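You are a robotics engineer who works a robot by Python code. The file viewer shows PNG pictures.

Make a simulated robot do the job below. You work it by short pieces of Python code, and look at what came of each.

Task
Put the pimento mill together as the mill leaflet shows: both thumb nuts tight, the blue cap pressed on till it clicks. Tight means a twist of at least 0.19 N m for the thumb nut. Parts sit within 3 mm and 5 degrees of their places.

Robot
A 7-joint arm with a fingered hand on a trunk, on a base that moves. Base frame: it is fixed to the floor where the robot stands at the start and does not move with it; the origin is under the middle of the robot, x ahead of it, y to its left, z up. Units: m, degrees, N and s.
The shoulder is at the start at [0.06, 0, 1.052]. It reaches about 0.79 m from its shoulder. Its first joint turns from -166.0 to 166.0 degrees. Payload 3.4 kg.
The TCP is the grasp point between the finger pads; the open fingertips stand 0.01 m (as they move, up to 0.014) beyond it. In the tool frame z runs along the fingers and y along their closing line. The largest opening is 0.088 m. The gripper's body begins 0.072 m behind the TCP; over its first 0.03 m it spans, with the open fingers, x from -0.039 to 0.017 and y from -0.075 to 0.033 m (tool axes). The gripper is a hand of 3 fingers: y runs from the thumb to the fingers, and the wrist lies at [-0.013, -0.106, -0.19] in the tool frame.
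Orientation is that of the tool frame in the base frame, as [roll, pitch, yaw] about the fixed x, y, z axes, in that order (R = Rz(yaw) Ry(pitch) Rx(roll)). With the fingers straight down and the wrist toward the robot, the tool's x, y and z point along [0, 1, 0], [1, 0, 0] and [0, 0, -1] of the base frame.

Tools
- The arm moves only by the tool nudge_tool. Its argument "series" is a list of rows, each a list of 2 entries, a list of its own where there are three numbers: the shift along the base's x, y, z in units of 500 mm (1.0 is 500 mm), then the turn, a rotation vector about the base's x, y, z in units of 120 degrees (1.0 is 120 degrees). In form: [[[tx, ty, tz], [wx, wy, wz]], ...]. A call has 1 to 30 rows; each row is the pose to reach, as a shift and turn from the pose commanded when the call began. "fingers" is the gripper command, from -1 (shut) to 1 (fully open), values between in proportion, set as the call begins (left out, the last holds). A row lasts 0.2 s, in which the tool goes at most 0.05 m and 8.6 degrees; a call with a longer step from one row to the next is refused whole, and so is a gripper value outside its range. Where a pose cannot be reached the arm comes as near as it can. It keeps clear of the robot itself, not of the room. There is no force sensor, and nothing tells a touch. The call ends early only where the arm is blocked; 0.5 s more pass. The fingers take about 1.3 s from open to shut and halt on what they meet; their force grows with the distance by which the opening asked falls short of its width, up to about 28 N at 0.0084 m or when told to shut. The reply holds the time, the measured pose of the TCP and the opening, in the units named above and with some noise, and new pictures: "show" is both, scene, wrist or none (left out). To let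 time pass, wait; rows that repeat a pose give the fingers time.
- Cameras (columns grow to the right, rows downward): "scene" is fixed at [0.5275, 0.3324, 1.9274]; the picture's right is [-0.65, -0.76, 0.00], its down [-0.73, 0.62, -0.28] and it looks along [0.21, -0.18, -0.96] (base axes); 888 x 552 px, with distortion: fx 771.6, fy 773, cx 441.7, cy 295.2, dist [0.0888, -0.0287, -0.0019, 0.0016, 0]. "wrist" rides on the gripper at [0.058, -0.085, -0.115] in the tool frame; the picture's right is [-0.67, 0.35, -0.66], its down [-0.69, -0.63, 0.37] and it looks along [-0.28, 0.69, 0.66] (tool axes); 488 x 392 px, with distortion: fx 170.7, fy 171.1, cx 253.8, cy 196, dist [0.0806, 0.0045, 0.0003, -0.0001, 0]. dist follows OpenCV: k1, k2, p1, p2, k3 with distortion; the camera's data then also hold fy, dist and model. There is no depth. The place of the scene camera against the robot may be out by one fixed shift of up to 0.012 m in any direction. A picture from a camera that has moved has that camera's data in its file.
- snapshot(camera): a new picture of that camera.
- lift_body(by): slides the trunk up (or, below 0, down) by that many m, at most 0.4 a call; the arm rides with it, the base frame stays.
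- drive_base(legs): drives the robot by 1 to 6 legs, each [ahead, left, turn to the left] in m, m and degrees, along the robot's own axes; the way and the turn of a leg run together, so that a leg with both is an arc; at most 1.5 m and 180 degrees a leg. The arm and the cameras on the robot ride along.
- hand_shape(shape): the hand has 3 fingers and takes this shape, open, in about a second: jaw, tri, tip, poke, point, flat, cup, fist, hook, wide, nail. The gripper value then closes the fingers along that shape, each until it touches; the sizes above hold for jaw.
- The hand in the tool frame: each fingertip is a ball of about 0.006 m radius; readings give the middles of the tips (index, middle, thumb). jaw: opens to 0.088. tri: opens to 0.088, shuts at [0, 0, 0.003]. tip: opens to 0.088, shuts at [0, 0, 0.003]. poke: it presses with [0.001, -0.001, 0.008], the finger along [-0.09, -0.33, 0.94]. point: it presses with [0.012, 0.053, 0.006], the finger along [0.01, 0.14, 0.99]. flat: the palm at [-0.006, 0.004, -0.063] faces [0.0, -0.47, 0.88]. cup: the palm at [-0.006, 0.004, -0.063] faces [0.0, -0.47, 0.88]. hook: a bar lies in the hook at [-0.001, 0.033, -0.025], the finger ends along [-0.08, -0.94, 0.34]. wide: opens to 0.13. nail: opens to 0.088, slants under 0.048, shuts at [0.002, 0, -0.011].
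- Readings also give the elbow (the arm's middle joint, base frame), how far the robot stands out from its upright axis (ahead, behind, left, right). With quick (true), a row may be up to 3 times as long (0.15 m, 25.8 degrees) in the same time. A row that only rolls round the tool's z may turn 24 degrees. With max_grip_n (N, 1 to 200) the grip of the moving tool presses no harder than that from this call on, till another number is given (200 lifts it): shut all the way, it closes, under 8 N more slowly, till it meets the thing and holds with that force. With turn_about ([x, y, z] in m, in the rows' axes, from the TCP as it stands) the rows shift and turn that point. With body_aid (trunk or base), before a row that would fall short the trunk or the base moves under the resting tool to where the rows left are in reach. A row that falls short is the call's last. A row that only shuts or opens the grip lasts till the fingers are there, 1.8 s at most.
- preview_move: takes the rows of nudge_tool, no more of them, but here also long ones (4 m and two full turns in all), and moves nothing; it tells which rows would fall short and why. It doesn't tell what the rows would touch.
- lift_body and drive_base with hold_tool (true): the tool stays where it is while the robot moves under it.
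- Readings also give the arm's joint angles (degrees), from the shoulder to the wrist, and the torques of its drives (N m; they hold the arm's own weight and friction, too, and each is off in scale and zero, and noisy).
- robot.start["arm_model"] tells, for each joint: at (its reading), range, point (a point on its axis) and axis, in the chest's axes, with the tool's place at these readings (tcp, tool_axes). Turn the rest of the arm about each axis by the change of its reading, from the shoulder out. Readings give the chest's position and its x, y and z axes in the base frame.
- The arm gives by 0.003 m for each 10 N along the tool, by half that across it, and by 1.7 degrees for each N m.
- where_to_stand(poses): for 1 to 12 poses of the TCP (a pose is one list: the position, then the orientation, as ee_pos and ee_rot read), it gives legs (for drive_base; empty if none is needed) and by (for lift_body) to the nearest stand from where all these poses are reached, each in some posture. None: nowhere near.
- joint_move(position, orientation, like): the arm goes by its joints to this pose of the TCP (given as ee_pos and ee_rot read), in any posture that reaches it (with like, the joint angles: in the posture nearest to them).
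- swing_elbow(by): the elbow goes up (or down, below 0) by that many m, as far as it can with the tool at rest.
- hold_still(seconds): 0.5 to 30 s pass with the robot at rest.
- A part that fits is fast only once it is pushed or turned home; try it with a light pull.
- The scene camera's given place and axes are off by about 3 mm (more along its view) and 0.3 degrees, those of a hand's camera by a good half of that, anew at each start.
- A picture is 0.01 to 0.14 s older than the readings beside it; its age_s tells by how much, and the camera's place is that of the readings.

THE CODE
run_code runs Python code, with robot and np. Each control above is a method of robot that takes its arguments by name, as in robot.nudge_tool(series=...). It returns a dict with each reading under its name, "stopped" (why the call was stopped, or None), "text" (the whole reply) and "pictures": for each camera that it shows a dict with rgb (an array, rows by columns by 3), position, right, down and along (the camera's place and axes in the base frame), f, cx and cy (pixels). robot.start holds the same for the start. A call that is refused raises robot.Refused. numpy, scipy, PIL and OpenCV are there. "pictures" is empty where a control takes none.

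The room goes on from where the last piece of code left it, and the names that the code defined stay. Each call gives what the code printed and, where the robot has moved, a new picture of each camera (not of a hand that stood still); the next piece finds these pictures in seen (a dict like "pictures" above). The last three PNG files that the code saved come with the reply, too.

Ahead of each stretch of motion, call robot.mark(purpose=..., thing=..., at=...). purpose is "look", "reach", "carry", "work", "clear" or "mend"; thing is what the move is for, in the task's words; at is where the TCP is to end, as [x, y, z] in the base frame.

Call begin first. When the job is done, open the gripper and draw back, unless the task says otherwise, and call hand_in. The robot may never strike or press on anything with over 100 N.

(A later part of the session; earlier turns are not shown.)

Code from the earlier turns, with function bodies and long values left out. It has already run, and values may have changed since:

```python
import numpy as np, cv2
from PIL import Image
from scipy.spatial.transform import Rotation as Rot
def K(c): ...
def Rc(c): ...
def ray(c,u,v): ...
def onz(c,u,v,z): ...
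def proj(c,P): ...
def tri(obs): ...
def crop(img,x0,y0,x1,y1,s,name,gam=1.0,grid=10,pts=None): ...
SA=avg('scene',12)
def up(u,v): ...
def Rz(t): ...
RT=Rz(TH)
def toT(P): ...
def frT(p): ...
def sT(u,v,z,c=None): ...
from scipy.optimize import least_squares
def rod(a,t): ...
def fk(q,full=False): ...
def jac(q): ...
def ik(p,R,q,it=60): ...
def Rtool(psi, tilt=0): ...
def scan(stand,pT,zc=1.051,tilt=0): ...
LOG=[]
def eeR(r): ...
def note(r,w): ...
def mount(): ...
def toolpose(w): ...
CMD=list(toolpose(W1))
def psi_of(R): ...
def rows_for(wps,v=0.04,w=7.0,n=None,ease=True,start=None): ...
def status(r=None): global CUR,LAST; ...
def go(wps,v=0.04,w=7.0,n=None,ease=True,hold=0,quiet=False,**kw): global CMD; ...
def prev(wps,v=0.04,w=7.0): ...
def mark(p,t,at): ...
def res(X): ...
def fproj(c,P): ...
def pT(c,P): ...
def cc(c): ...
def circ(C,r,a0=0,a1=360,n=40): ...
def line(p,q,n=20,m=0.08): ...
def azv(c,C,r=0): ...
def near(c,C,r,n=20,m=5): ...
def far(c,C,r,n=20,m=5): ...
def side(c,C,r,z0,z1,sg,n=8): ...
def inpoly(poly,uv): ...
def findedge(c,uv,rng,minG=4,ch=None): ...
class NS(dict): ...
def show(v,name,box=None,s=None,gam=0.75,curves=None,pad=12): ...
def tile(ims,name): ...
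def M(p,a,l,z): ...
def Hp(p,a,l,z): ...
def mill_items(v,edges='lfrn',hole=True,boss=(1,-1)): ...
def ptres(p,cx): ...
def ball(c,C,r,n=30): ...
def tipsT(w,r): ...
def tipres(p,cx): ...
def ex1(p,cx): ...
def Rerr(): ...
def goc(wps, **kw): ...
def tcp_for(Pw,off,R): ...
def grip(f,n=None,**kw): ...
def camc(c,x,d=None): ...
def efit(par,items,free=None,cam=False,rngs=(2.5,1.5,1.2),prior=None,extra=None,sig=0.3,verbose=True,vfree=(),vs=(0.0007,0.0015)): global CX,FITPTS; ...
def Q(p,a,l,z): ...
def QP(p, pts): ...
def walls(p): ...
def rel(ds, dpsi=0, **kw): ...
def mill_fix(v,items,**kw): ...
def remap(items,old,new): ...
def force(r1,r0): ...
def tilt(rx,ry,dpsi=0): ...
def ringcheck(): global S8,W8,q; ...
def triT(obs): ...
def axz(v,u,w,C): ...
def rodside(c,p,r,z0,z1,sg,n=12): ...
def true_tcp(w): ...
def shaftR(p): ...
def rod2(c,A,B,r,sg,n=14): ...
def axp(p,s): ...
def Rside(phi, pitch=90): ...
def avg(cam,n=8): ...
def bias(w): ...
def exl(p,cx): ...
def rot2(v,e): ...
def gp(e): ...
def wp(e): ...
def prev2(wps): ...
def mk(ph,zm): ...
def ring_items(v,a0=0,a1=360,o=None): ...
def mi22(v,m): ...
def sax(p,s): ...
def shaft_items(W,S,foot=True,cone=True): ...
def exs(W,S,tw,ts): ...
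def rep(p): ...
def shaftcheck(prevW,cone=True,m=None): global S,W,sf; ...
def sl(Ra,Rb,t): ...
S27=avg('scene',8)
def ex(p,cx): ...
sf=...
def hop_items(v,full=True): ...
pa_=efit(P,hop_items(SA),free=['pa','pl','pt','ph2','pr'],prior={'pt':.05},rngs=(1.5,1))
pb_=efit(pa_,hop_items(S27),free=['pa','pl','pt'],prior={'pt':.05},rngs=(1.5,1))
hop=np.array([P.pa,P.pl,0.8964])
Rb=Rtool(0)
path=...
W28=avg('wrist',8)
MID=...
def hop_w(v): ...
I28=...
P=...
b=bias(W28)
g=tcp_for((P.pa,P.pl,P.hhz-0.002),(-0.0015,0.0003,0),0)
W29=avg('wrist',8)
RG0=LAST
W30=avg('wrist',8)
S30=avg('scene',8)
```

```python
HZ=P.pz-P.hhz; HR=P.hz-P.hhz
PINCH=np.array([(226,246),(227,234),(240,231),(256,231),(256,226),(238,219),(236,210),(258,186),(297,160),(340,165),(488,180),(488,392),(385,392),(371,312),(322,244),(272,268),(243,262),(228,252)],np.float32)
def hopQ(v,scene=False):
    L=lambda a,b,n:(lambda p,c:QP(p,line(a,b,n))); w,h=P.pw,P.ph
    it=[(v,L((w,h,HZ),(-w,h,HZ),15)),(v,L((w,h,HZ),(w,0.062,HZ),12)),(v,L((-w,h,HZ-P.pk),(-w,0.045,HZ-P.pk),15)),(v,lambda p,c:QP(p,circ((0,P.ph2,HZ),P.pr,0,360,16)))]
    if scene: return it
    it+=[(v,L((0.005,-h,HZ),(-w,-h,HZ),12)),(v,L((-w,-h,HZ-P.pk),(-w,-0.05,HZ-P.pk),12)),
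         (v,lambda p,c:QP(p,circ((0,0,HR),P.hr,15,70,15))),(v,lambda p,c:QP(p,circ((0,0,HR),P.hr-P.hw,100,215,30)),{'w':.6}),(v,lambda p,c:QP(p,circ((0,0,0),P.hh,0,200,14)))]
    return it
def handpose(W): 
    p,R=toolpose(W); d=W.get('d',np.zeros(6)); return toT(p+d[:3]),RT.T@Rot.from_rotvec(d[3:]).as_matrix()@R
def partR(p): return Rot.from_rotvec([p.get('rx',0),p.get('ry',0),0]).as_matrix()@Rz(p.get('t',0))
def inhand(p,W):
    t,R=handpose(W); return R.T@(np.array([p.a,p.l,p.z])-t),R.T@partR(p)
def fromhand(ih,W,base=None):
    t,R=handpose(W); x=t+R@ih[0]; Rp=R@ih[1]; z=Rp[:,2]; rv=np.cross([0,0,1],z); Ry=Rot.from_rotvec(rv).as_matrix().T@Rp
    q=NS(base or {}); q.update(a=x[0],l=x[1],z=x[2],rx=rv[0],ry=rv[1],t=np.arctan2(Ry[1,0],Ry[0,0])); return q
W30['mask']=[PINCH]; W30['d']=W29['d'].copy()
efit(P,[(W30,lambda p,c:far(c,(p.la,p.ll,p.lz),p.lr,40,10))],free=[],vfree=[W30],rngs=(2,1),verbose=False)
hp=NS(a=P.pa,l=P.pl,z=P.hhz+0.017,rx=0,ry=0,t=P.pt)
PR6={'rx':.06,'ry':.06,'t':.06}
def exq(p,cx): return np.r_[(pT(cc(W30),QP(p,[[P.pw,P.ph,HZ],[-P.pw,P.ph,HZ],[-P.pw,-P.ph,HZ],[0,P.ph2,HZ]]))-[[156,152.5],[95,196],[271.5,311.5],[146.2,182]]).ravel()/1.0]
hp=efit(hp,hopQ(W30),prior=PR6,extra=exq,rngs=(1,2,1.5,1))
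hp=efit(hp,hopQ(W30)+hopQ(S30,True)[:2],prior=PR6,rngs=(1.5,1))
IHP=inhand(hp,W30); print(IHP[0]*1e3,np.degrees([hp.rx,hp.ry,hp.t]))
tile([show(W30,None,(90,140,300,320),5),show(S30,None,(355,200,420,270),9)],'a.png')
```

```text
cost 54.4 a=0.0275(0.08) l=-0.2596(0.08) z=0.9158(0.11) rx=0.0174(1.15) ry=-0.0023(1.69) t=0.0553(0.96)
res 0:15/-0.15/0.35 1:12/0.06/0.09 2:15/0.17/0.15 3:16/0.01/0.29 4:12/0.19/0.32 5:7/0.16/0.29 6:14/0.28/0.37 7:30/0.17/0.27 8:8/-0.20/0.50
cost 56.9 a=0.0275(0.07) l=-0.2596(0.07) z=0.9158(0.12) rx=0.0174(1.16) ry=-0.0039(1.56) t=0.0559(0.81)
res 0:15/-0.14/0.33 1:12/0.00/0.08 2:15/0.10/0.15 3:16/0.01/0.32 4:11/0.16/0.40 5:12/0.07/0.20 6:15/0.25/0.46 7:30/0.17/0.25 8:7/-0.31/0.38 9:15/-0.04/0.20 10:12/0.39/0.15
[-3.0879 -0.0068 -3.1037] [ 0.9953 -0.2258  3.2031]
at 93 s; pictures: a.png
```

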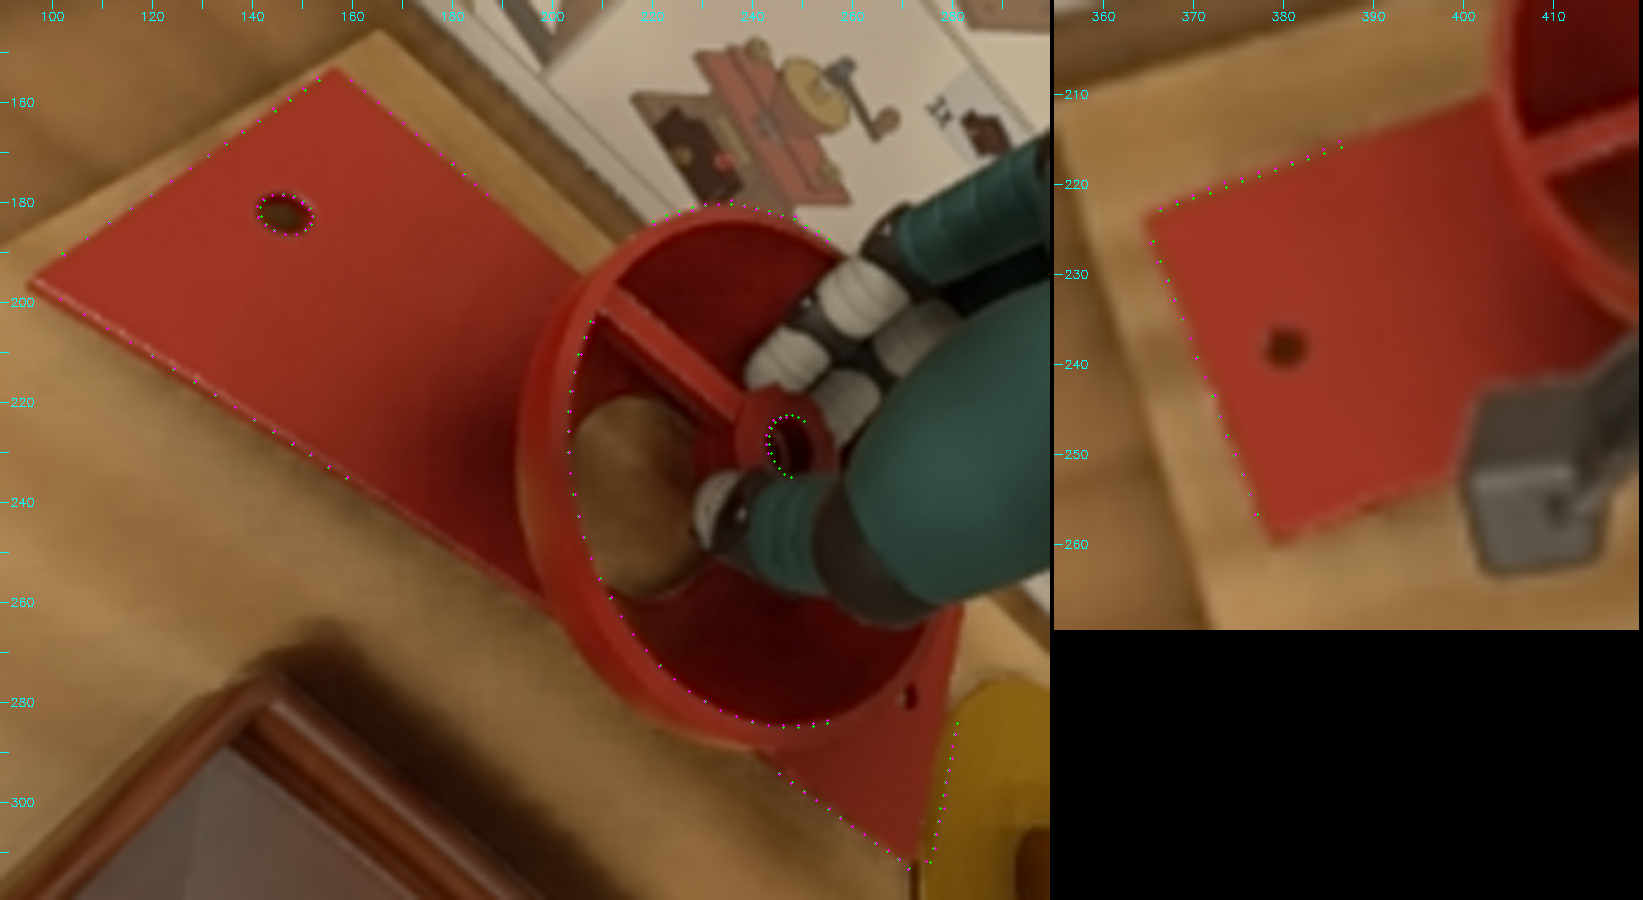

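```python
RED={'ch':(0.6,-1,0)}
def hopQ(v,scene=False):
    L=lambda a,b,n:(lambda p,c:QP(p,line(a,b,n))); w,h=P.pw,P.ph
    it=[(v,L((w,h,HZ),(-w,h,HZ),15),RED),(v,L((w,h,HZ),(w,0.062,HZ),12),RED),(v,L((-w,h,HZ-P.pk),(-w,0.045,HZ-P.pk),15),RED),(v,lambda p,c:QP(p,circ((0,P.ph2,HZ),P.pr,0,360,16)),{'w':.5})]
    if scene: return it
    it+=[(v,L((0.005,-h,HZ),(-w,-h,HZ),12),RED),(v,L((-w,-h,HZ-P.pk),(-w,-0.055,HZ-P.pk),12),RED),
         (v,lambda p,c:QP(p,circ((0,0,HR),P.hr,15,70,15))),(v,lambda p,c:QP(p,circ((0,0,HR),P.hr-P.hw,100,215,30)),{'w':.6}),(v,lambda p,c:QP(p,circ((0,0,0),P.hh,0,200,14)))]
    return it
chk=efit(NS(a=P.pa,l=P.pl,z=P.hhz,rx=0,ry=0,t=P.pt),hopQ(W29),prior=PR6,rngs=(1.5,1)); print('check on tray',(chk.a-P.pa)*1e3,(chk.l-P.pl)*1e3,(chk.z-P.hhz)*1e3,np.degrees([chk.rx,chk.ry,chk.t-P.pt]))
s=least_squares(lambda x:exq(NS(zip(['a','l','z','rx','ry','t'],x)),0),[P.pa,P.pl,P.hhz+0.017,0,0,0.03]); hp=NS(zip(['a','l','z','rx','ry','t'],s.x)); print(s.x,s.fun)
hp=efit(hp,hopQ(W30),prior=PR6,rngs=(2,1.5,1))
hp=efit(hp,hopQ(W30)+hopQ(S30,True)[:2],prior=PR6,rngs=(1.5,1))
IHP=inhand(hp,W30); print(IHP[0]*1e3,np.degrees([hp.rx,hp.ry,hp.t]))
tile([show(W30,None,(90,140,300,320),5),show(S30,None,(355,200,420,270),9)],'a.png')
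```

```text
cost 20.5 a=0.0284(0.08) l=-0.2591(0.07) z=0.8965(0.11) rx=-0.0009(1.03) ry=0.0081(1.52) t=-0.0019(1.02)
res 0:15/0.13/0.24 1:12/0.03/0.06 3:16/-0.03/0.41 4:12/-0.08/0.07 5:12/0.11/0.09 6:15/-0.29/0.21 7:30/-0.02/0.18 8:14/0.07/0.19
check on tray -0.2466156467155478 0.09220628255218744 0.11354681039676962 [-0.0505  0.4629 -0.4704]
[ 0.0264 -0.2596  0.9127  0.0318 -0.0625  0.0668] [ 0.1787 -0.1371 -0.034  -0.2472  0.0425 -0.0722 -0.1493  0.4846]
cost 32.5 a=0.0259(0.09) l=-0.2599(0.11) z=0.9138(0.13) rx=0.0335(1.51) ry=-0.0519(1.86) t=0.0664(0.85)
res 0:15/0.14/0.12 1:12/0.05/0.04 2:15/-0.12/0.05 3:15/0.09/0.48 4:12/-0.16/0.23 5:12/0.04/0.16 6:10/-0.59/0.18 7:14/-0.19/0.44 8:3/0.21/0.73
cost 39.8 a=0.0258(0.09) l=-0.2603(0.10) z=0.9140(0.12) rx=0.0382(1.44) ry=-0.0520(1.89) t=0.0678(0.81)
res 0:15/0.06/0.15 1:12/-0.15/0.04 2:15/-0.09/0.05 3:16/0.04/0.44 4:12/-0.13/0.23 5:12/0.02/0.16 6:9/-0.71/0.15 7:13/-0.11/0.34 8:3/0.39/0.33 9:15/0.11/0.11 10:12/0.44/0.10
[-3.78   -1.7292 -1.3168] [ 2.1897 -2.9785  3.8821]
at 93 s; pictures: a.png
```

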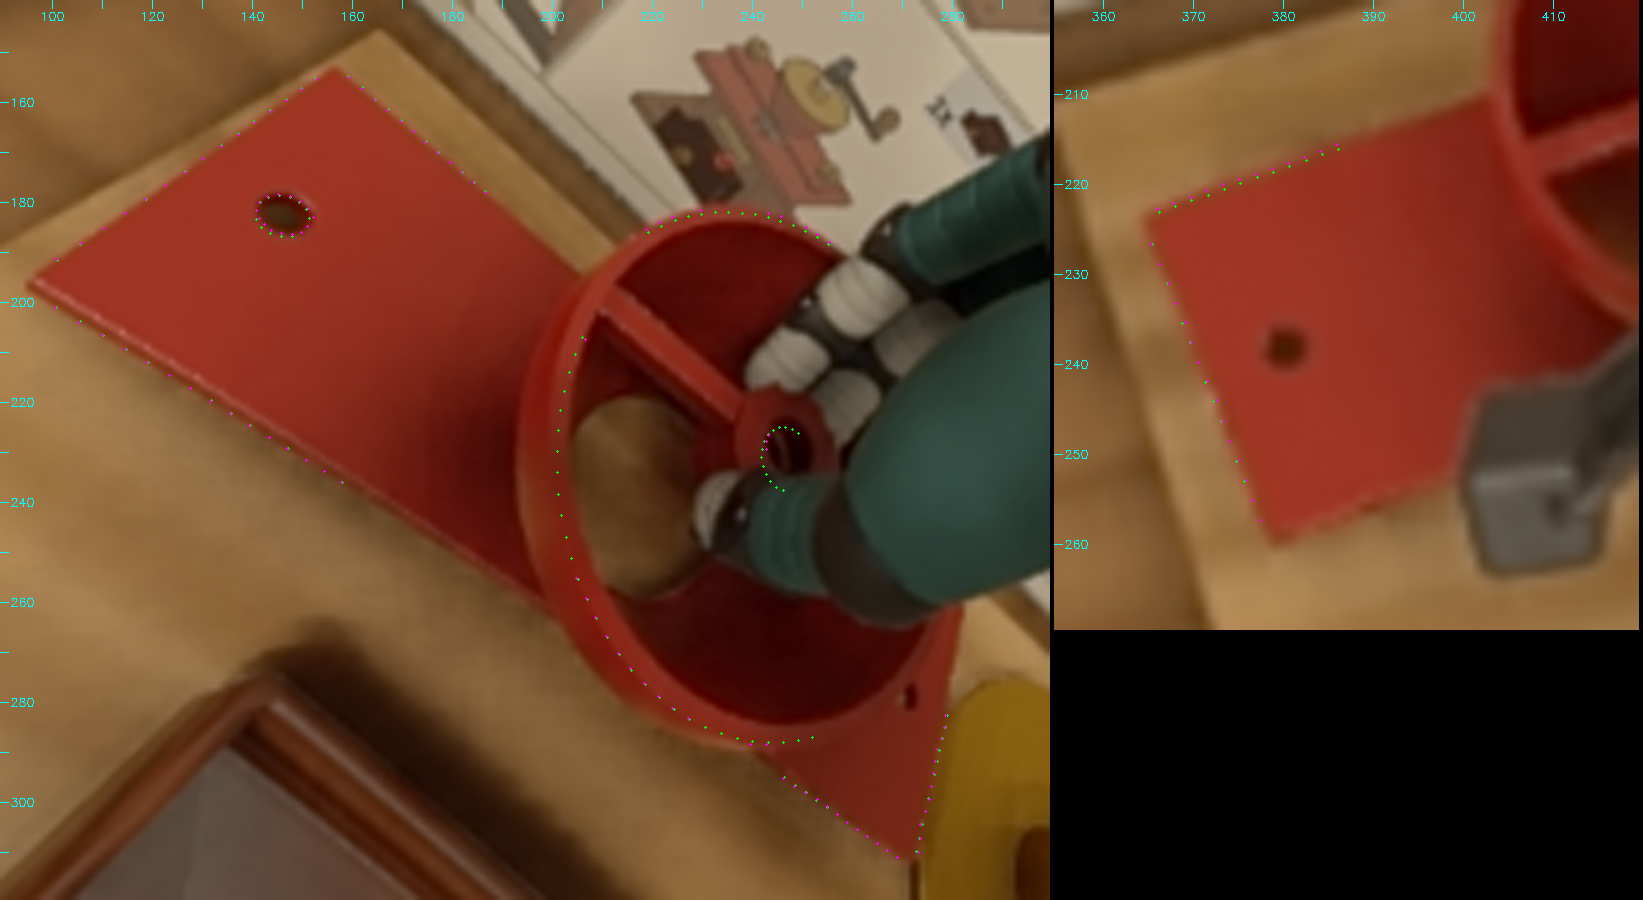

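```python
HM=NS(w=P.pw,h=P.ph,HZ=HZ,pk=0.004,ph2=P.ph2,pr=P.pr,HR=HR,hr=P.hr,hi=P.hr-P.hw,hh=P.hh,ob=0.0205,oz=HZ+0.001)
def hopQ(v,scene=False):
    L=lambda f,n:(lambda p,c:QP(p,line(*f(p),n)))
    it=[(v,L(lambda p:((p.w,p.h,p.HZ),(-p.w,p.h,p.HZ)),15),RED),(v,L(lambda p:((p.w,p.h,p.HZ),(p.w,0.062,p.HZ)),12),RED),(v,L(lambda p:((-p.w,p.h,p.HZ-p.pk),(-p.w,0.045,p.HZ-p.pk)),15),RED),(v,lambda p,c:QP(p,circ((0,p.ph2,p.HZ),p.pr,0,360,16)),{'w':.5})]
    if scene: return it
    it+=[(v,L(lambda p:((0.005,-p.h,p.HZ),(-p.w,-p.h,p.HZ)),12),RED),(v,L(lambda p:((-p.w,-p.h,p.HZ-p.pk),(-p.w,-0.055,p.HZ-p.pk)),12),RED),
         (v,lambda p,c:QP(p,circ((0,0,p.HR),p.hr,15,70,15)),RED),(v,lambda p,c:QP(p,circ((0,0,p.HR),p.hi,15,215,40))),(v,lambda p,c:QP(p,circ((0,0,0),p.hh,0,200,14))),
         (v,lambda p,c:QP(p,circ((0,0,p.oz),p.ob,40,110,12)),RED)]
    return it
h0=NS(HM); h0.update(a=P.pa,l=P.pl,z=P.hhz,rx=0,ry=0,t=P.pt)
h0=efit(h0,hopQ(W29)+hopQ(W28)+hopQ(S27,True),free=['w','h','pk','pr','hr','hi','ob','oz','HZ'],prior={k:.002 for k in HM},rngs=(2.5,1.5,1))
show(W29,'b.png',(90,140,300,325),5)
HM.update({k:h0[k] for k in HM}); F6=['a','l','z','rx','ry','t']
best=None
for ry in(-0.04,-0.02,0):
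    hp=NS(HM); hp.update(a=0.0275,l=-0.2597,z=0.914,rx=0.025,ry=ry,t=0.06)
    hp=efit(hp,hopQ(W30)+hopQ(S30,True),free=F6,prior=PR6,extra=lambda p,cx:exq(p,cx)*0.5,rngs=(3,2,1.5,1))
IHP=inhand(hp,W30); print(IHP[0]*1e3,np.degrees([hp.rx,hp.ry,hp.t]))
tile([show(W30,None,(90,140,300,320),5),show(S30,None,(355,200,420,270),9)],'a.png')
```

```text
cost 46.1 w=0.0296(0.10) h=0.0990(0.05) pk=0.0056(0.43) pr=0.0038(0.11) hr=0.0461(0.07) hi=0.0429(0.03) ob=0.0207(0.10) oz=-0.0456(0.43) HZ=-0.0444(0.12)
res 0:15/0.01/0.07 1:12/-0.01/0.02 2:15/0.11/0.04 3:16/0.02/0.32 4:12/0.04/0.11 5:12/-0.06/0.07 6:15/0.02/0.17 7:39/-0.00/0.20 8:14/0.06/0.19 9:12/0.11/0.30 10:15/0.04/0.06 11:12/0.03/0.03 12:15/-0.09/0.02 13:16/0.05/0.27 14:12/0.09/0.04 15:12/0.01/0.06 16:14/-0.04/0.15 17:38/0.03/0.34 18:14/-0.05/0.12 19:12/-0.06/0.14 20:15/0.00/0.08 21:12/-0.10/0.06 22:15/-0.21/0.11 23:16/-0.11/0.23
cost 29.6 a=0.0285(0.06) l=-0.2602(0.04) z=0.9137(0.09) rx=0.0383(0.84) ry=-0.0123(1.20) t=0.0697(0.71)
res 0:15/-0.03/0.05 1:12/-0.09/0.04 2:15/0.01/0.05 3:16/0.08/0.29 4:12/-0.00/0.19 5:12/-0.01/0.17 6:15/0.09/0.21 7:39/-0.06/0.14 8:10/0.02/0.19 9:11/0.06/0.34 10:15/0.09/0.12 11:12/0.21/0.10 12:13/0.04/0.31 13:16/0.45/0.20
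cost 29.6 a=0.0285(0.06) l=-0.2602(0.04) z=0.9137(0.09) rx=0.0383(0.84) ry=-0.0123(1.20) t=0.0697(0.71)
res 0:15/-0.03/0.05 1:12/-0.09/0.04 2:15/0.01/0.05 3:16/0.08/0.29 4:12/-0.00/0.19 5:12/-0.01/0.17 6:15/0.09/0.21 7:39/-0.06/0.14 8:10/0.02/0.19 9:11/0.06/0.34 10:15/0.09/0.12 11:12/0.21/0.10 12:13/0.04/0.31 13:16/0.45/0.20
cost 29.6 a=0.0285(0.06) l=-0.2602(0.04) z=0.9137(0.09) rx=0.0383(0.84) ry=-0.0123(1.20) t=0.0697(0.71)
res 0:15/-0.03/0.05 1:12/-0.09/0.04 2:15/0.01/0.05 3:16/0.08/0.29 4:12/-0.00/0.19 5:12/-0.01/0.17 6:15/0.09/0.21 7:39/-0.06/0.14 8:10/0.02/0.19 9:11/0.06/0.34 10:15/0.09/0.12 11:12/0.21/0.10 12:13/0.04/0.31 13:16/0.45/0.20
[-3.7468  1.0105 -0.9829] [ 2.1968 -0.7045  3.9928]
at 93 s; pictures: b.png, a.png
```

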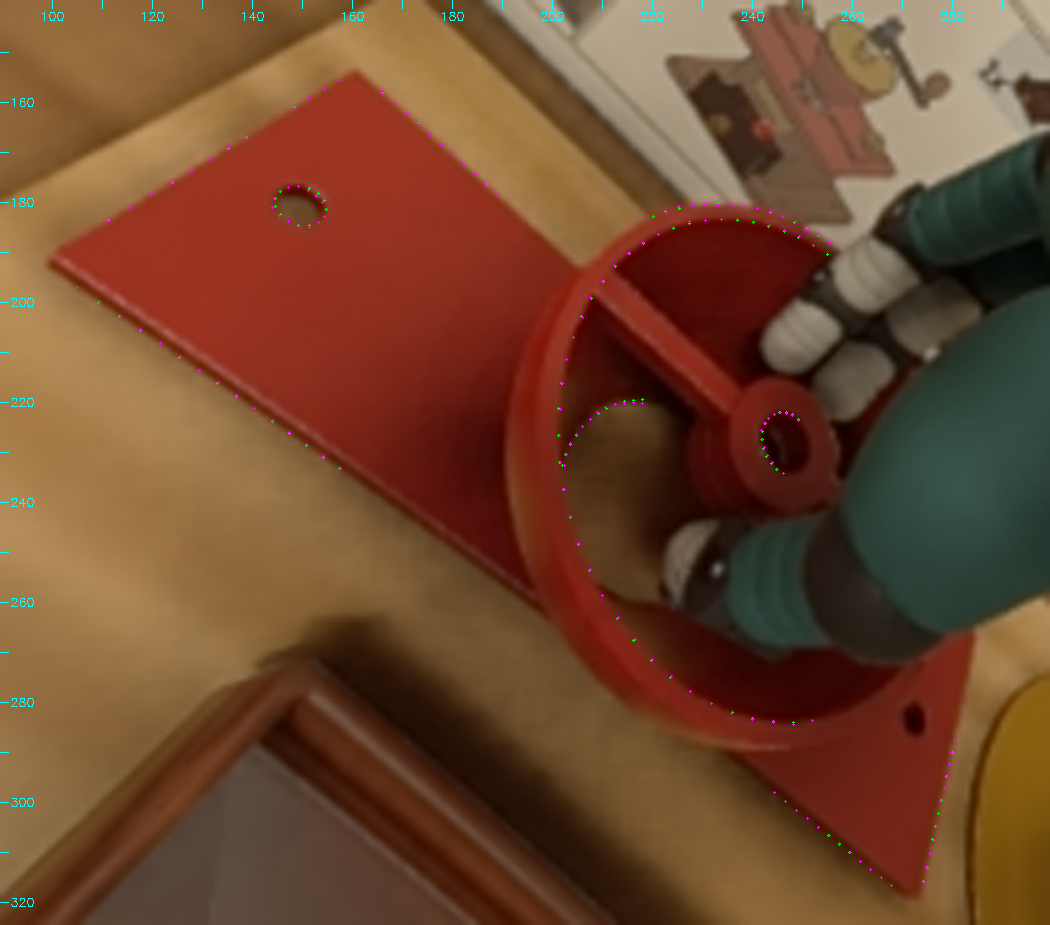

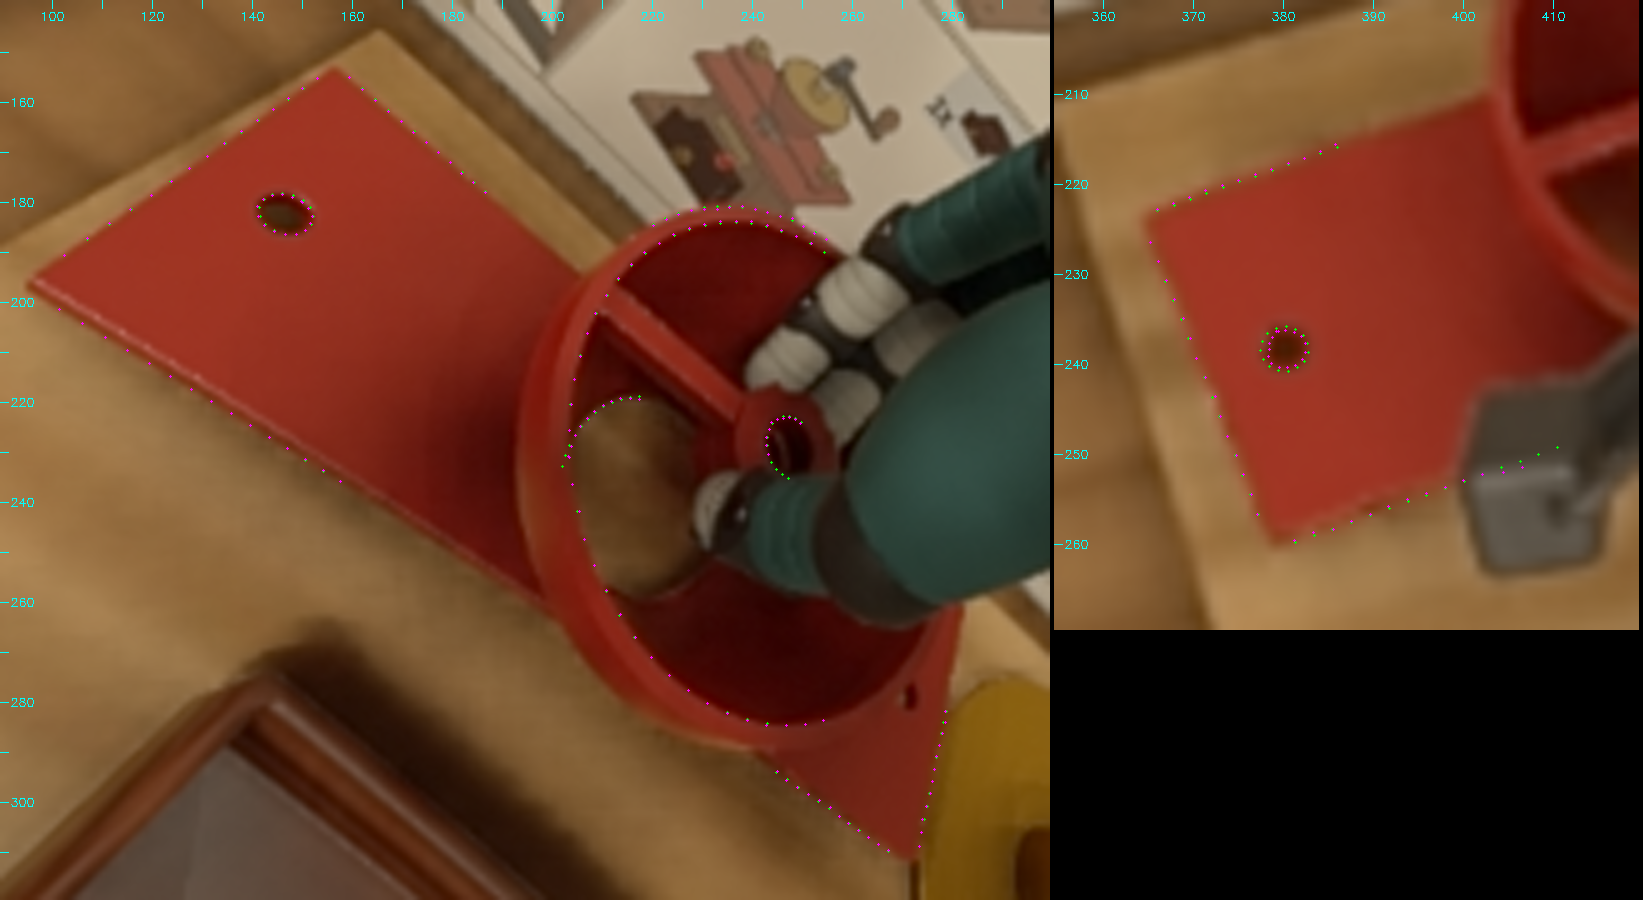

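```python
def aim(p,pos,t=0.0,level=1.0,cmd=None):
    # tool command (T position, R) that brings part p to pos, yaw t, level
    cp,cR=cmd or CMD
    D=Rot.from_rotvec([0,0,t-p.t]).as_matrix()@Rot.from_rotvec([-level*p.rx,-level*p.ry,0]).as_matrix()
    o=np.array([p.a,p.l,p.z]); return np.array(pos,float)+D@(toT(cp)-o), RT@D@RT.T@cR
AX_=sax(sf,0.141)
path=[aim(hp,x,P.mt) for x in [(0.02,-0.258,0.99),(0.003,-0.215,1.085),(-0.006,-0.10,1.125),(AX_[0],AX_[1]-0.004,1.122),(AX_[0],AX_[1],1.10),(AX_[0],AX_[1],1.076)]]
print(prev2(path+[aim(hp,(AX_[0],AX_[1],0.995),P.mt)]))
r=go(path,v=np.array([0.024,0.03,0.03,0.025,0.012,0.01]))
W31=avg('wrist',8); S31=avg('scene',8); RFREE=LAST
crop(W31,80,130,310,350,5,'a.png',0.7); crop(S31,140,180,350,350,6,'b.png',0.7)
```

```text
(16, 'every row is in reach')
t 98.6 stop None T [-0.0062  0.0039  1.0752] psi -3.56 zax [-0.0142 -0.0345 -0.9993] err(mm) [ 1.56 -0.15  0.69] open 0.0159
   q [-156.1, -41.7, -97.8, 84.5, 105.3, -73.3, -115.4] tau [0.18, 10.72, 6.24, -5.08, -0.64, 0.56, 0.07] tips [[0.0051, 0.014, 0.0033], [-0.0087, 0.0145, 0.0036], [-0.0005, -0.0138, 0.0028]] trunk [-0.529, 0.061]
at 99 s; pictures: scene, wrist, a.png, b.png
```

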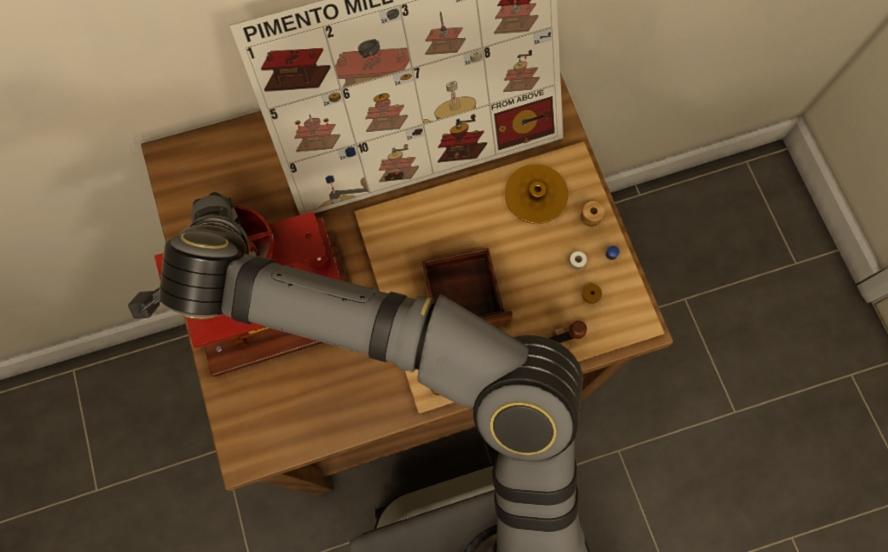

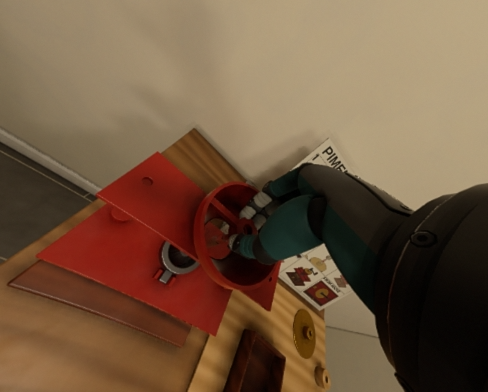

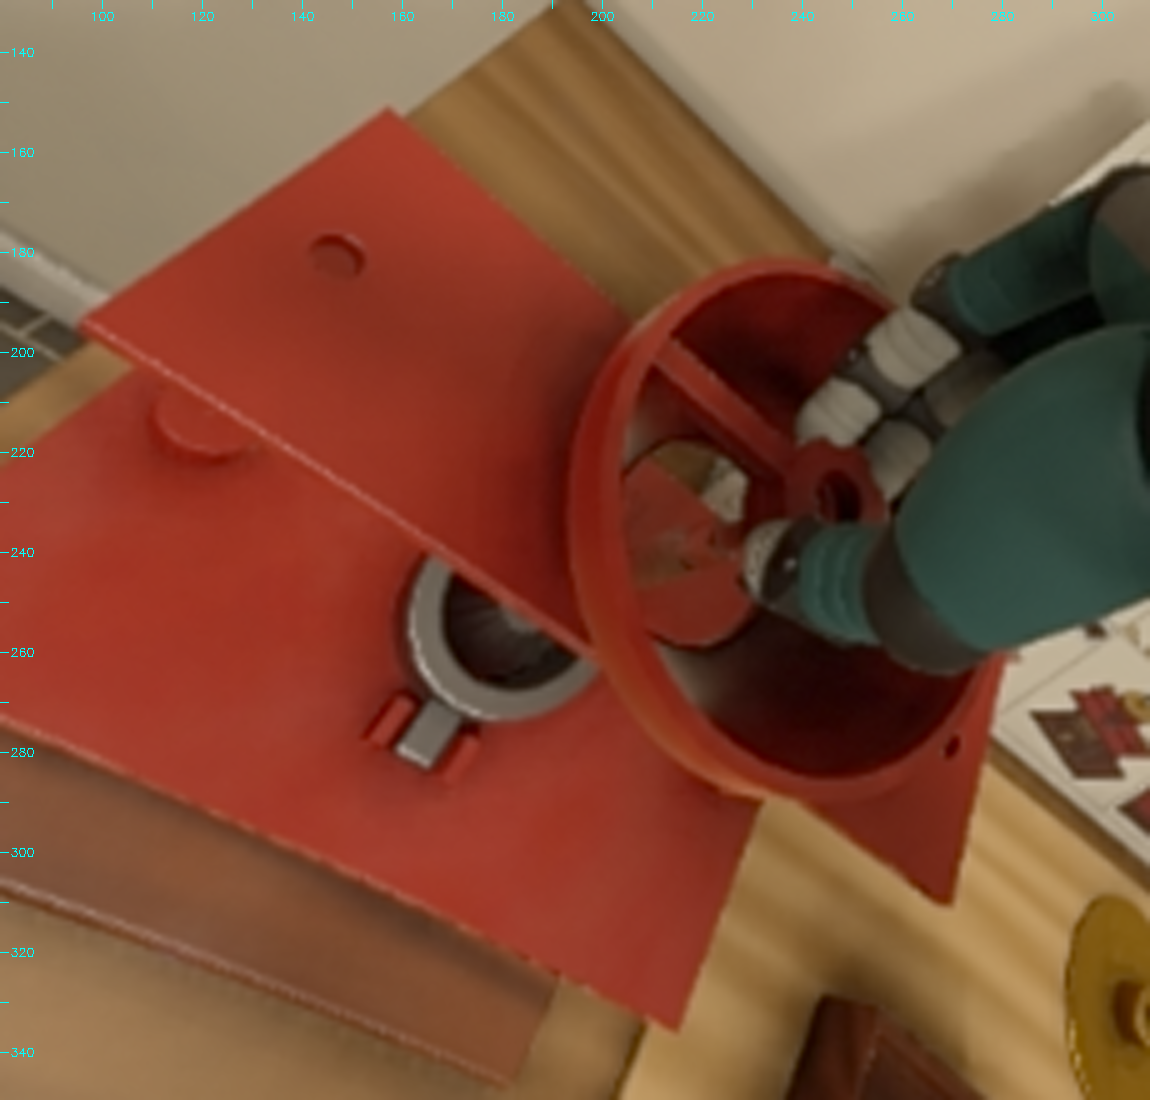

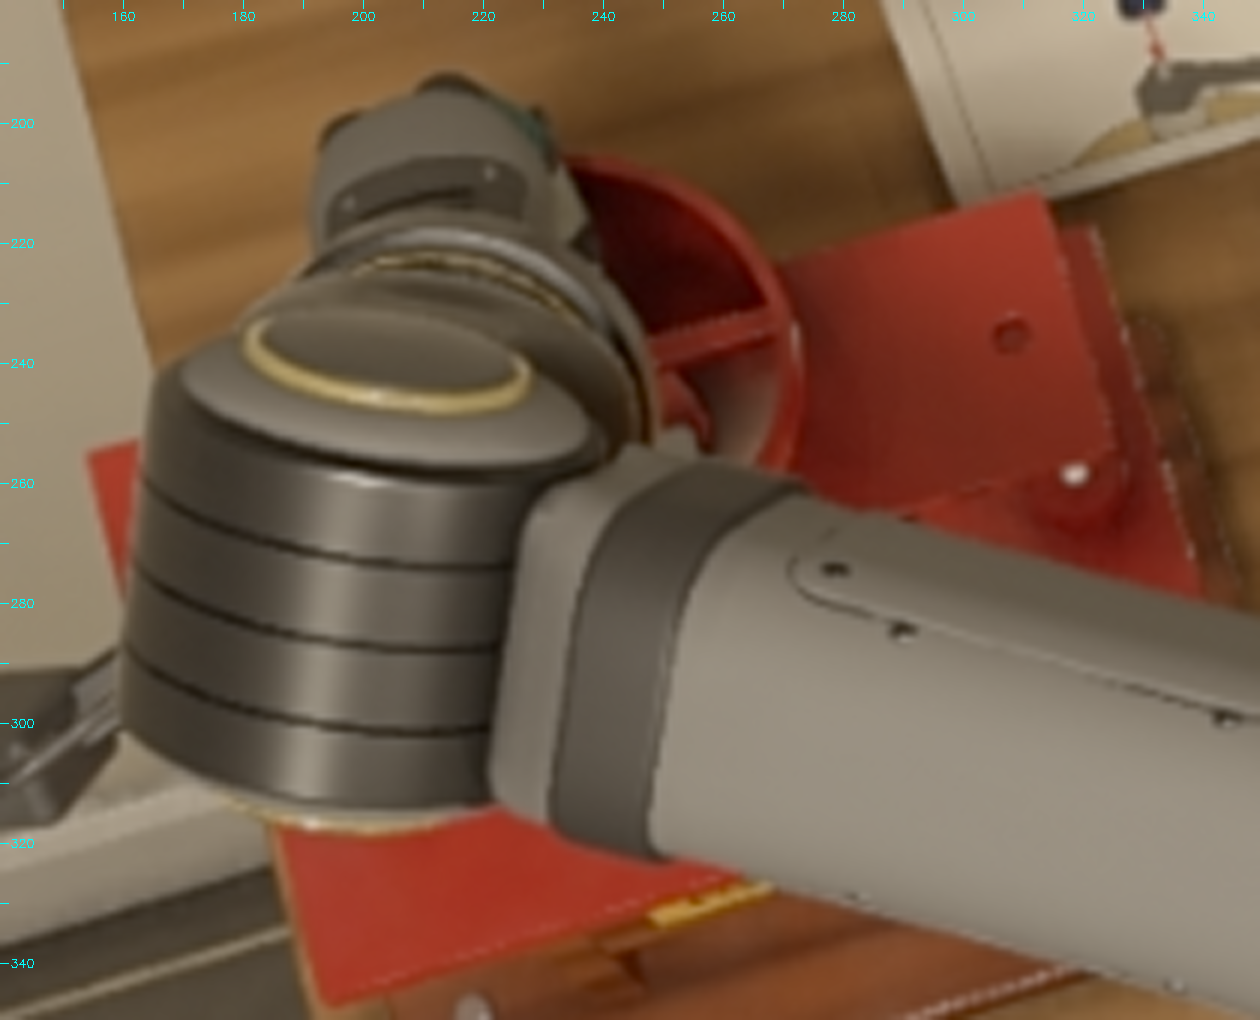

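```python
def hull(v,pts,grow=3):
    uv=pT(cc(v),np.vstack(pts)).astype(np.float32); h=cv2.convexHull(uv)[:,0]; c=h.mean(0); d=h-c; return h+grow*d/np.linalg.norm(d,axis=1)[:,None]
def hopmask(v,p): return [hull(v,[QP(p,[[s*p.w,t*p.h,z] for s in(1,-1) for t in(1,-1) for z in(p.HZ,p.HZ-p.pk)])]),hull(v,[QP(p,circ((0,0,p.HR),p.hr)),QP(p,circ((0,0,-0.012),p.hr))])]
def mill_w(v,m):
    o={'mask':m}; r={'mask':m,**RED}
    return [(v,lambda p,c:line(M(p,-p.ha,-p.hl,p.zr-p.tk2),M(p,-p.ha,p.hl,p.zr-p.tk2),50),{**r,'w':.7}),(v,lambda p,c:line(M(p,-p.ha,p.hl,p.zr),M(p,p.ha,p.hl,p.zr),30),r),(v,lambda p,c:line(M(p,-p.ha,-p.hl,p.zr),M(p,p.ha,-p.hl,p.zr),30),r),
            (v,lambda p,c:line(M(p,p.ha,-p.hl,p.zr),M(p,p.ha,p.hl,p.zr),50),r),(v,lambda p,c:circ((p.ga,p.gl,p.gz),p.gri,0,360,50),o),(v,lambda p,c:near(c,M(p,0,p.sl,p.zr+p.hb),p.rb,15,25),o)]
def hopS(v):
    L=lambda f,n:(lambda p,c:QP(p,line(*f(p),n)))
    return [(v,L(lambda p:((p.w,-p.h,p.HZ),(p.w,-0.055,p.HZ)),14),{'minG':2}),(v,L(lambda p:((p.w,-p.h,p.HZ),(-p.w,-p.h,p.HZ)),14),{'minG':2}),(v,L(lambda p:((p.w,p.h,p.HZ),(0.0,p.h,p.HZ)),8),RED),
            (v,lambda p,c:QP(p,circ((0,0,p.HR),p.hr,-55,-25,10)),RED),(v,lambda p,c:QP(p,circ((0,0,p.HR),p.hi,-80,-25,15))),(v,lambda p,c:QP(p,circ((0,-p.ph2,p.HZ),p.pr,0,360,14)),{'w':.4,'minG':2})]
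def hopcheck(prevW,skipS=(),skipW=(2,9)):
    global W,S,hp,IHP
    W=avg('wrist',8); S=avg('scene',8); W['mask']=[PINCH]; W['d']=np.zeros(6)
    hp=fromhand(IHP,W,hp)
    efit(P,mill_w(W,hopmask(W,hp)),free=[],vfree=[W],rngs=(3,1.5,1),vs=(0.001,0.002))
    a0=show(W,None,(20,140,310,370),4)
    hp=fromhand(IHP,W,hp); iw=[x for i,x in enumerate(hopQ(W)) if i not in skipW]
    hp=efit(hp,iw,free=F6,prior=PR6,rngs=(3,2,1.2),verbose=False); print('wrist only',np.round([hp.a-AX_[0],hp.l-AX_[1],hp.z],4),np.degrees([hp.rx,hp.ry,hp.t-P.mt]))
    hp=efit(hp,iw+[x for i,x in enumerate(hopS(S)) if i not in skipS],free=F6,prior=PR6,rngs=(1.5,1))
    IHP=inhand(hp,W)
    print('in hand',IHP[0]*1e3,'\nhub bottom - shaft',np.round((QP(hp,[0,0,-0.013])-[*AX_[:2],0])*1e3,2),'deg',np.degrees([hp.rx,hp.ry,hp.t-P.mt]))
    for s in(1,-1): print(' hole-stud',np.round((QP(hp,[0,s*P.ph2,-0.049])-M(P,0,s*P.sl,0.9635))*1e3,2))
    print('F',force(LAST,RFREE)[0])
    tile([show(W,None,(90,140,300,320),5),show(S,None,(145,195,345,295),4)],'a.png'); Image.fromarray(a0).save('b.png')
hopcheck(W30); W31=W
show(W,'c.png',(195,205,265,265),14,curves=[rod2(cc(W),sax(sf,0.1),sax(sf,0.128),0.005,s) for s in(1,-1)]+[rod2(cc(W),sax(sf,0.141),sax(sf,0.152),0.0027,s,6) for s in(1,-1)])
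```

```text
cost 50.5 
res 0:45/-0.31/0.45 1:15/0.08/0.05 2:13/-0.13/0.08 4:20/-0.48/0.20 5:13/-0.31/0.12
  view d (T, mm, mrad) [-0.33 -0.53 -0.  ] [2.71 3.79 0.59]
wrist only [ 0.0011 -0.0011  1.0756] [ 1.807  -0.6662 -0.1501]
cost 34.4 a=-0.0060(0.06) l=-0.0010(0.04) z=1.0756(0.10) rx=0.0308(0.85) ry=-0.0121(1.24) t=0.0035(0.82)
res 0:15/-0.02/0.05 1:12/-0.02/0.10 2:16/-0.08/0.32 3:12/-0.12/0.08 4:12/0.02/0.08 5:15/-0.07/0.17 6:37/-0.05/0.29 7:9/0.10/0.20 8:14/-0.04/0.14 9:14/0.31/0.25 10:8/0.16/0.07 11:10/-0.10/0.17 12:15/0.14/0.08 13:14/-0.01/0.31
in hand [-4.3123  0.8128 -0.2755] 
hub bottom - shaft [   1.22   -0.67 1062.6 ] deg [ 1.7635 -0.6936 -0.1792]
 hole-stud [ 2.43 -0.25 65.74]
 hole-stud [ 1.93 -0.13 60.5 ]
F [0. 0. 0.]
at 99 s; pictures: a.png, b.png, c.png
```

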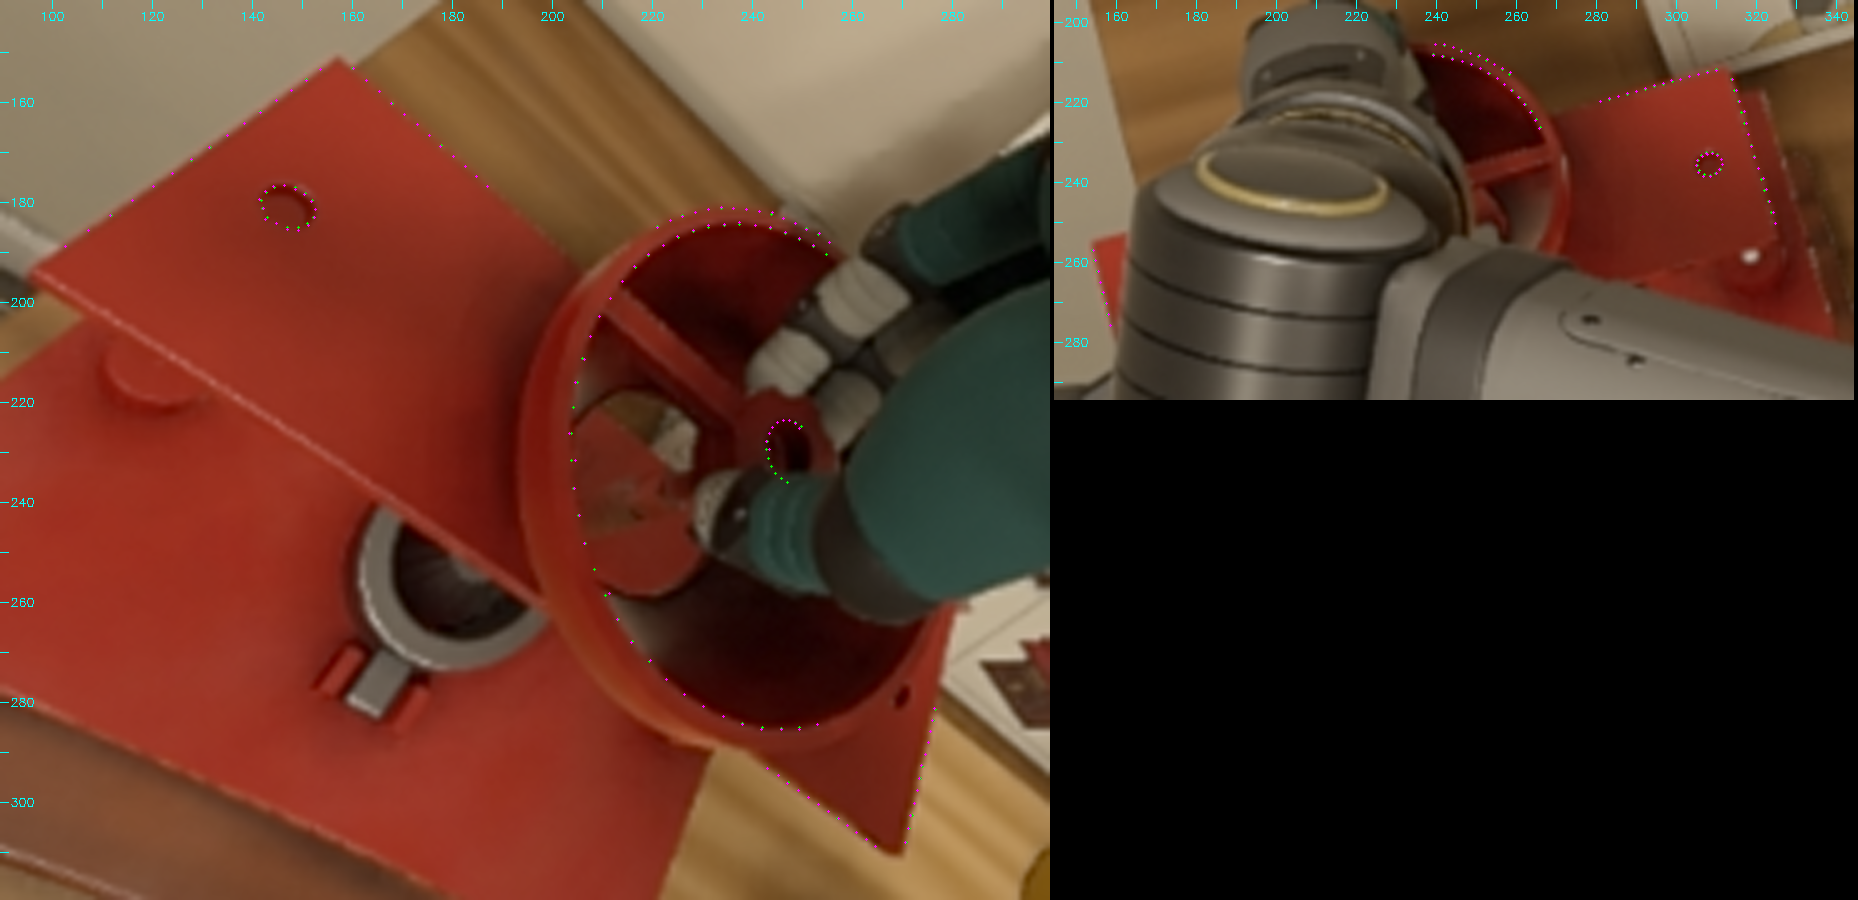

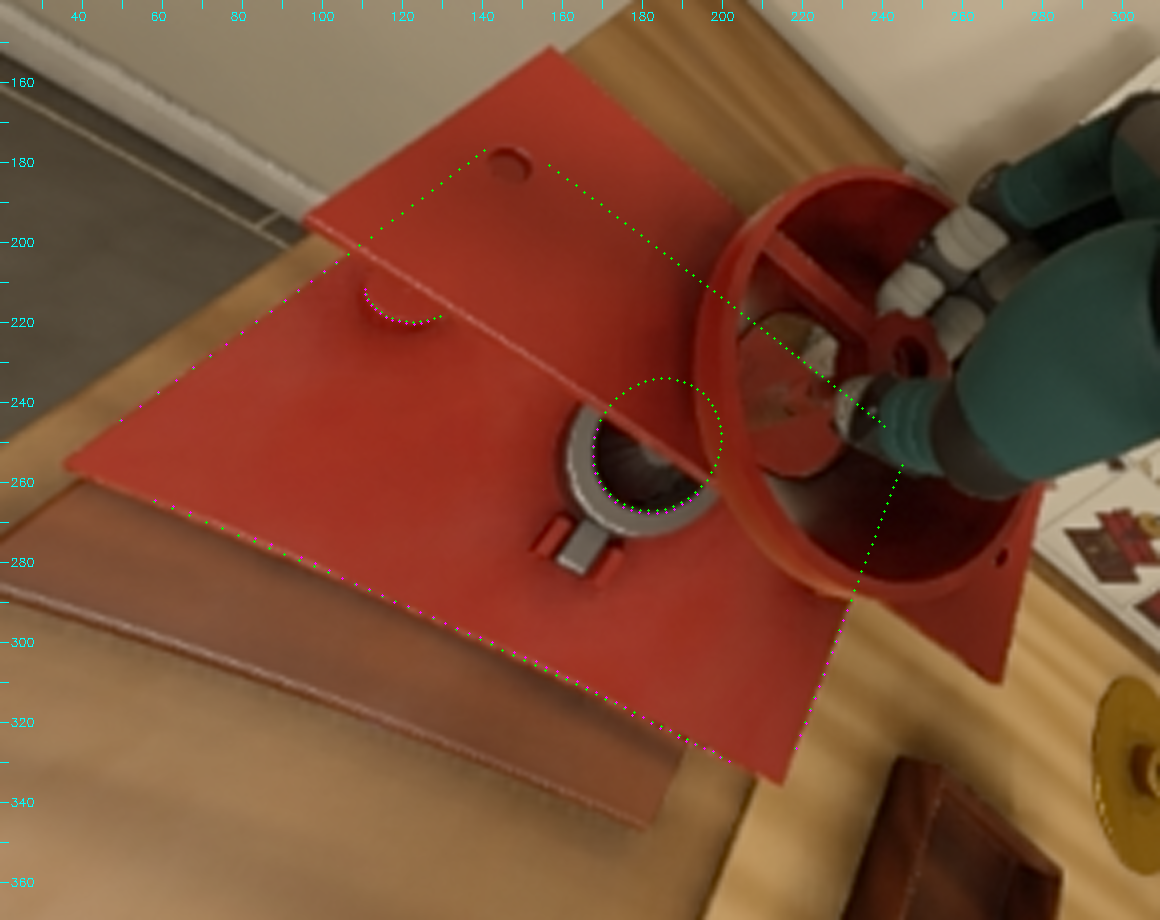

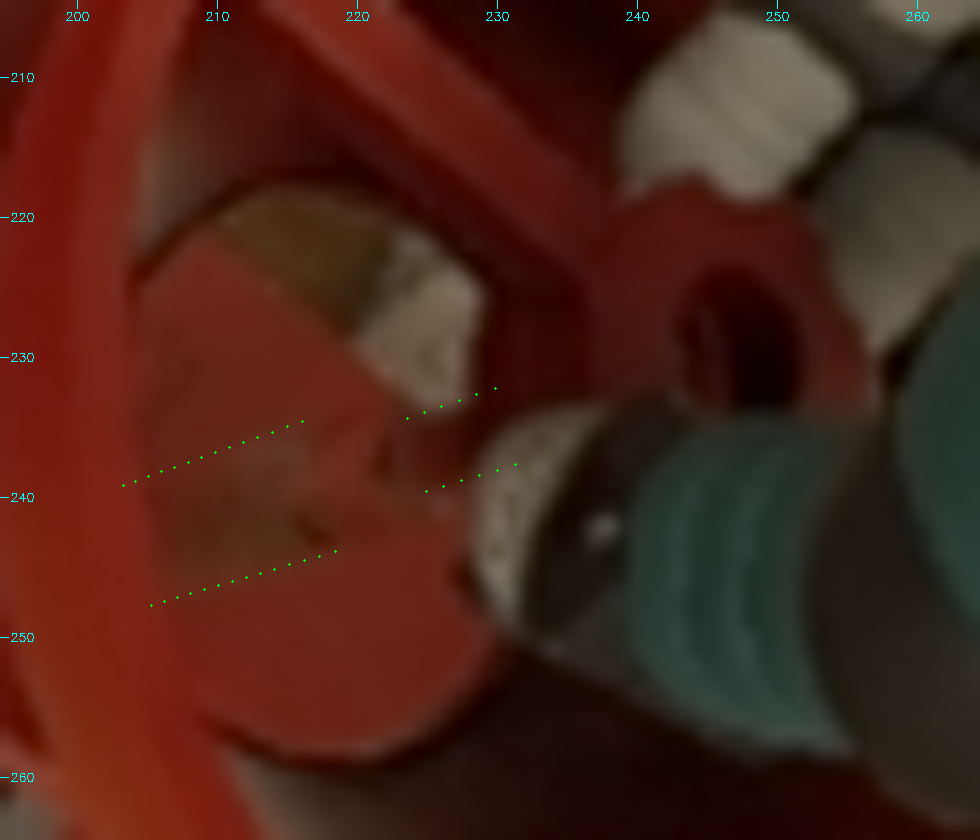

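```python
r=rel([(-0.0013,0.0007,-0.006),(-0.0013,0.0007,-0.0195)],0.18,v=0.007)
hopcheck(W31); W32=W
show(W,'c.png',(195,205,265,265),14,gam=0.5,curves=[rod2(cc(W),sax(sf,0.1),sax(sf,0.128),0.005,s) for s in(1,-1)]+[rod2(cc(W),sax(sf,0.141),sax(sf,0.152),0.0027,s,6) for s in(1,-1)])
```

```text
t 99.8 stop None T [-0.008   0.0027  1.0541] psi -3.64 zax [-0.0133 -0.0348 -0.9993] err(mm) [ 1.15 -2.04 -0.91] open 0.0158
   q [-155.4, -42.5, -98.6, 87.6, 103.8, -71.4, -112.8] tau [-0.14, 10.11, 6.16, -5.16, -0.78, 0.48, 0.1] tips [[0.0051, 0.014, 0.0033], [-0.0087, 0.0145, 0.0036], [-0.0005, -0.0138, 0.0028]] trunk [-0.529, 0.061]
   moved(mm) [ -1.71  -1.19 -21.1 ]
cost 43.9 
res 0:42/-0.20/0.46 1:13/0.02/0.09 2:12/-0.07/0.08 4:14/-0.70/0.18
  view d (T, mm, mrad) [-0.38  0.82  1.46] [1.58 2.56 1.85]
wrist only [-0.0007 -0.0009  1.056 ] [ 1.5048 -0.8103 -0.1703]
cost 53.9 a=-0.0077(0.06) l=-0.0009(0.05) z=1.0559(0.10) rx=0.0262(0.85) ry=-0.0161(1.29) t=0.0048(0.86)
res 0:15/-0.05/0.07 1:12/-0.06/0.04 2:16/-0.00/0.28 3:12/-0.07/0.10 4:12/0.23/0.05 5:15/-0.01/0.13 6:38/-0.07/0.34 7:9/0.05/0.32 8:14/-0.27/0.11 9:14/0.21/0.29 10:8/0.08/0.07 11:10/-0.68/0.20 12:15/-0.07/0.16 13:14/0.04/0.29
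in hand [-4.3967  0.8759 -0.2454] 
hub bottom - shaft [  -0.43   -0.66 1042.94] deg [ 1.5014 -0.9205 -0.1033]
 hole-stud [ 0.81 -0.39 45.68]
 hole-stud [ 0.54 -0.29 41.23]
F [-1.2765 -0.9663  1.1966]
at 100 s; pictures: scene, wrist, a.png, b.png, c.png
```

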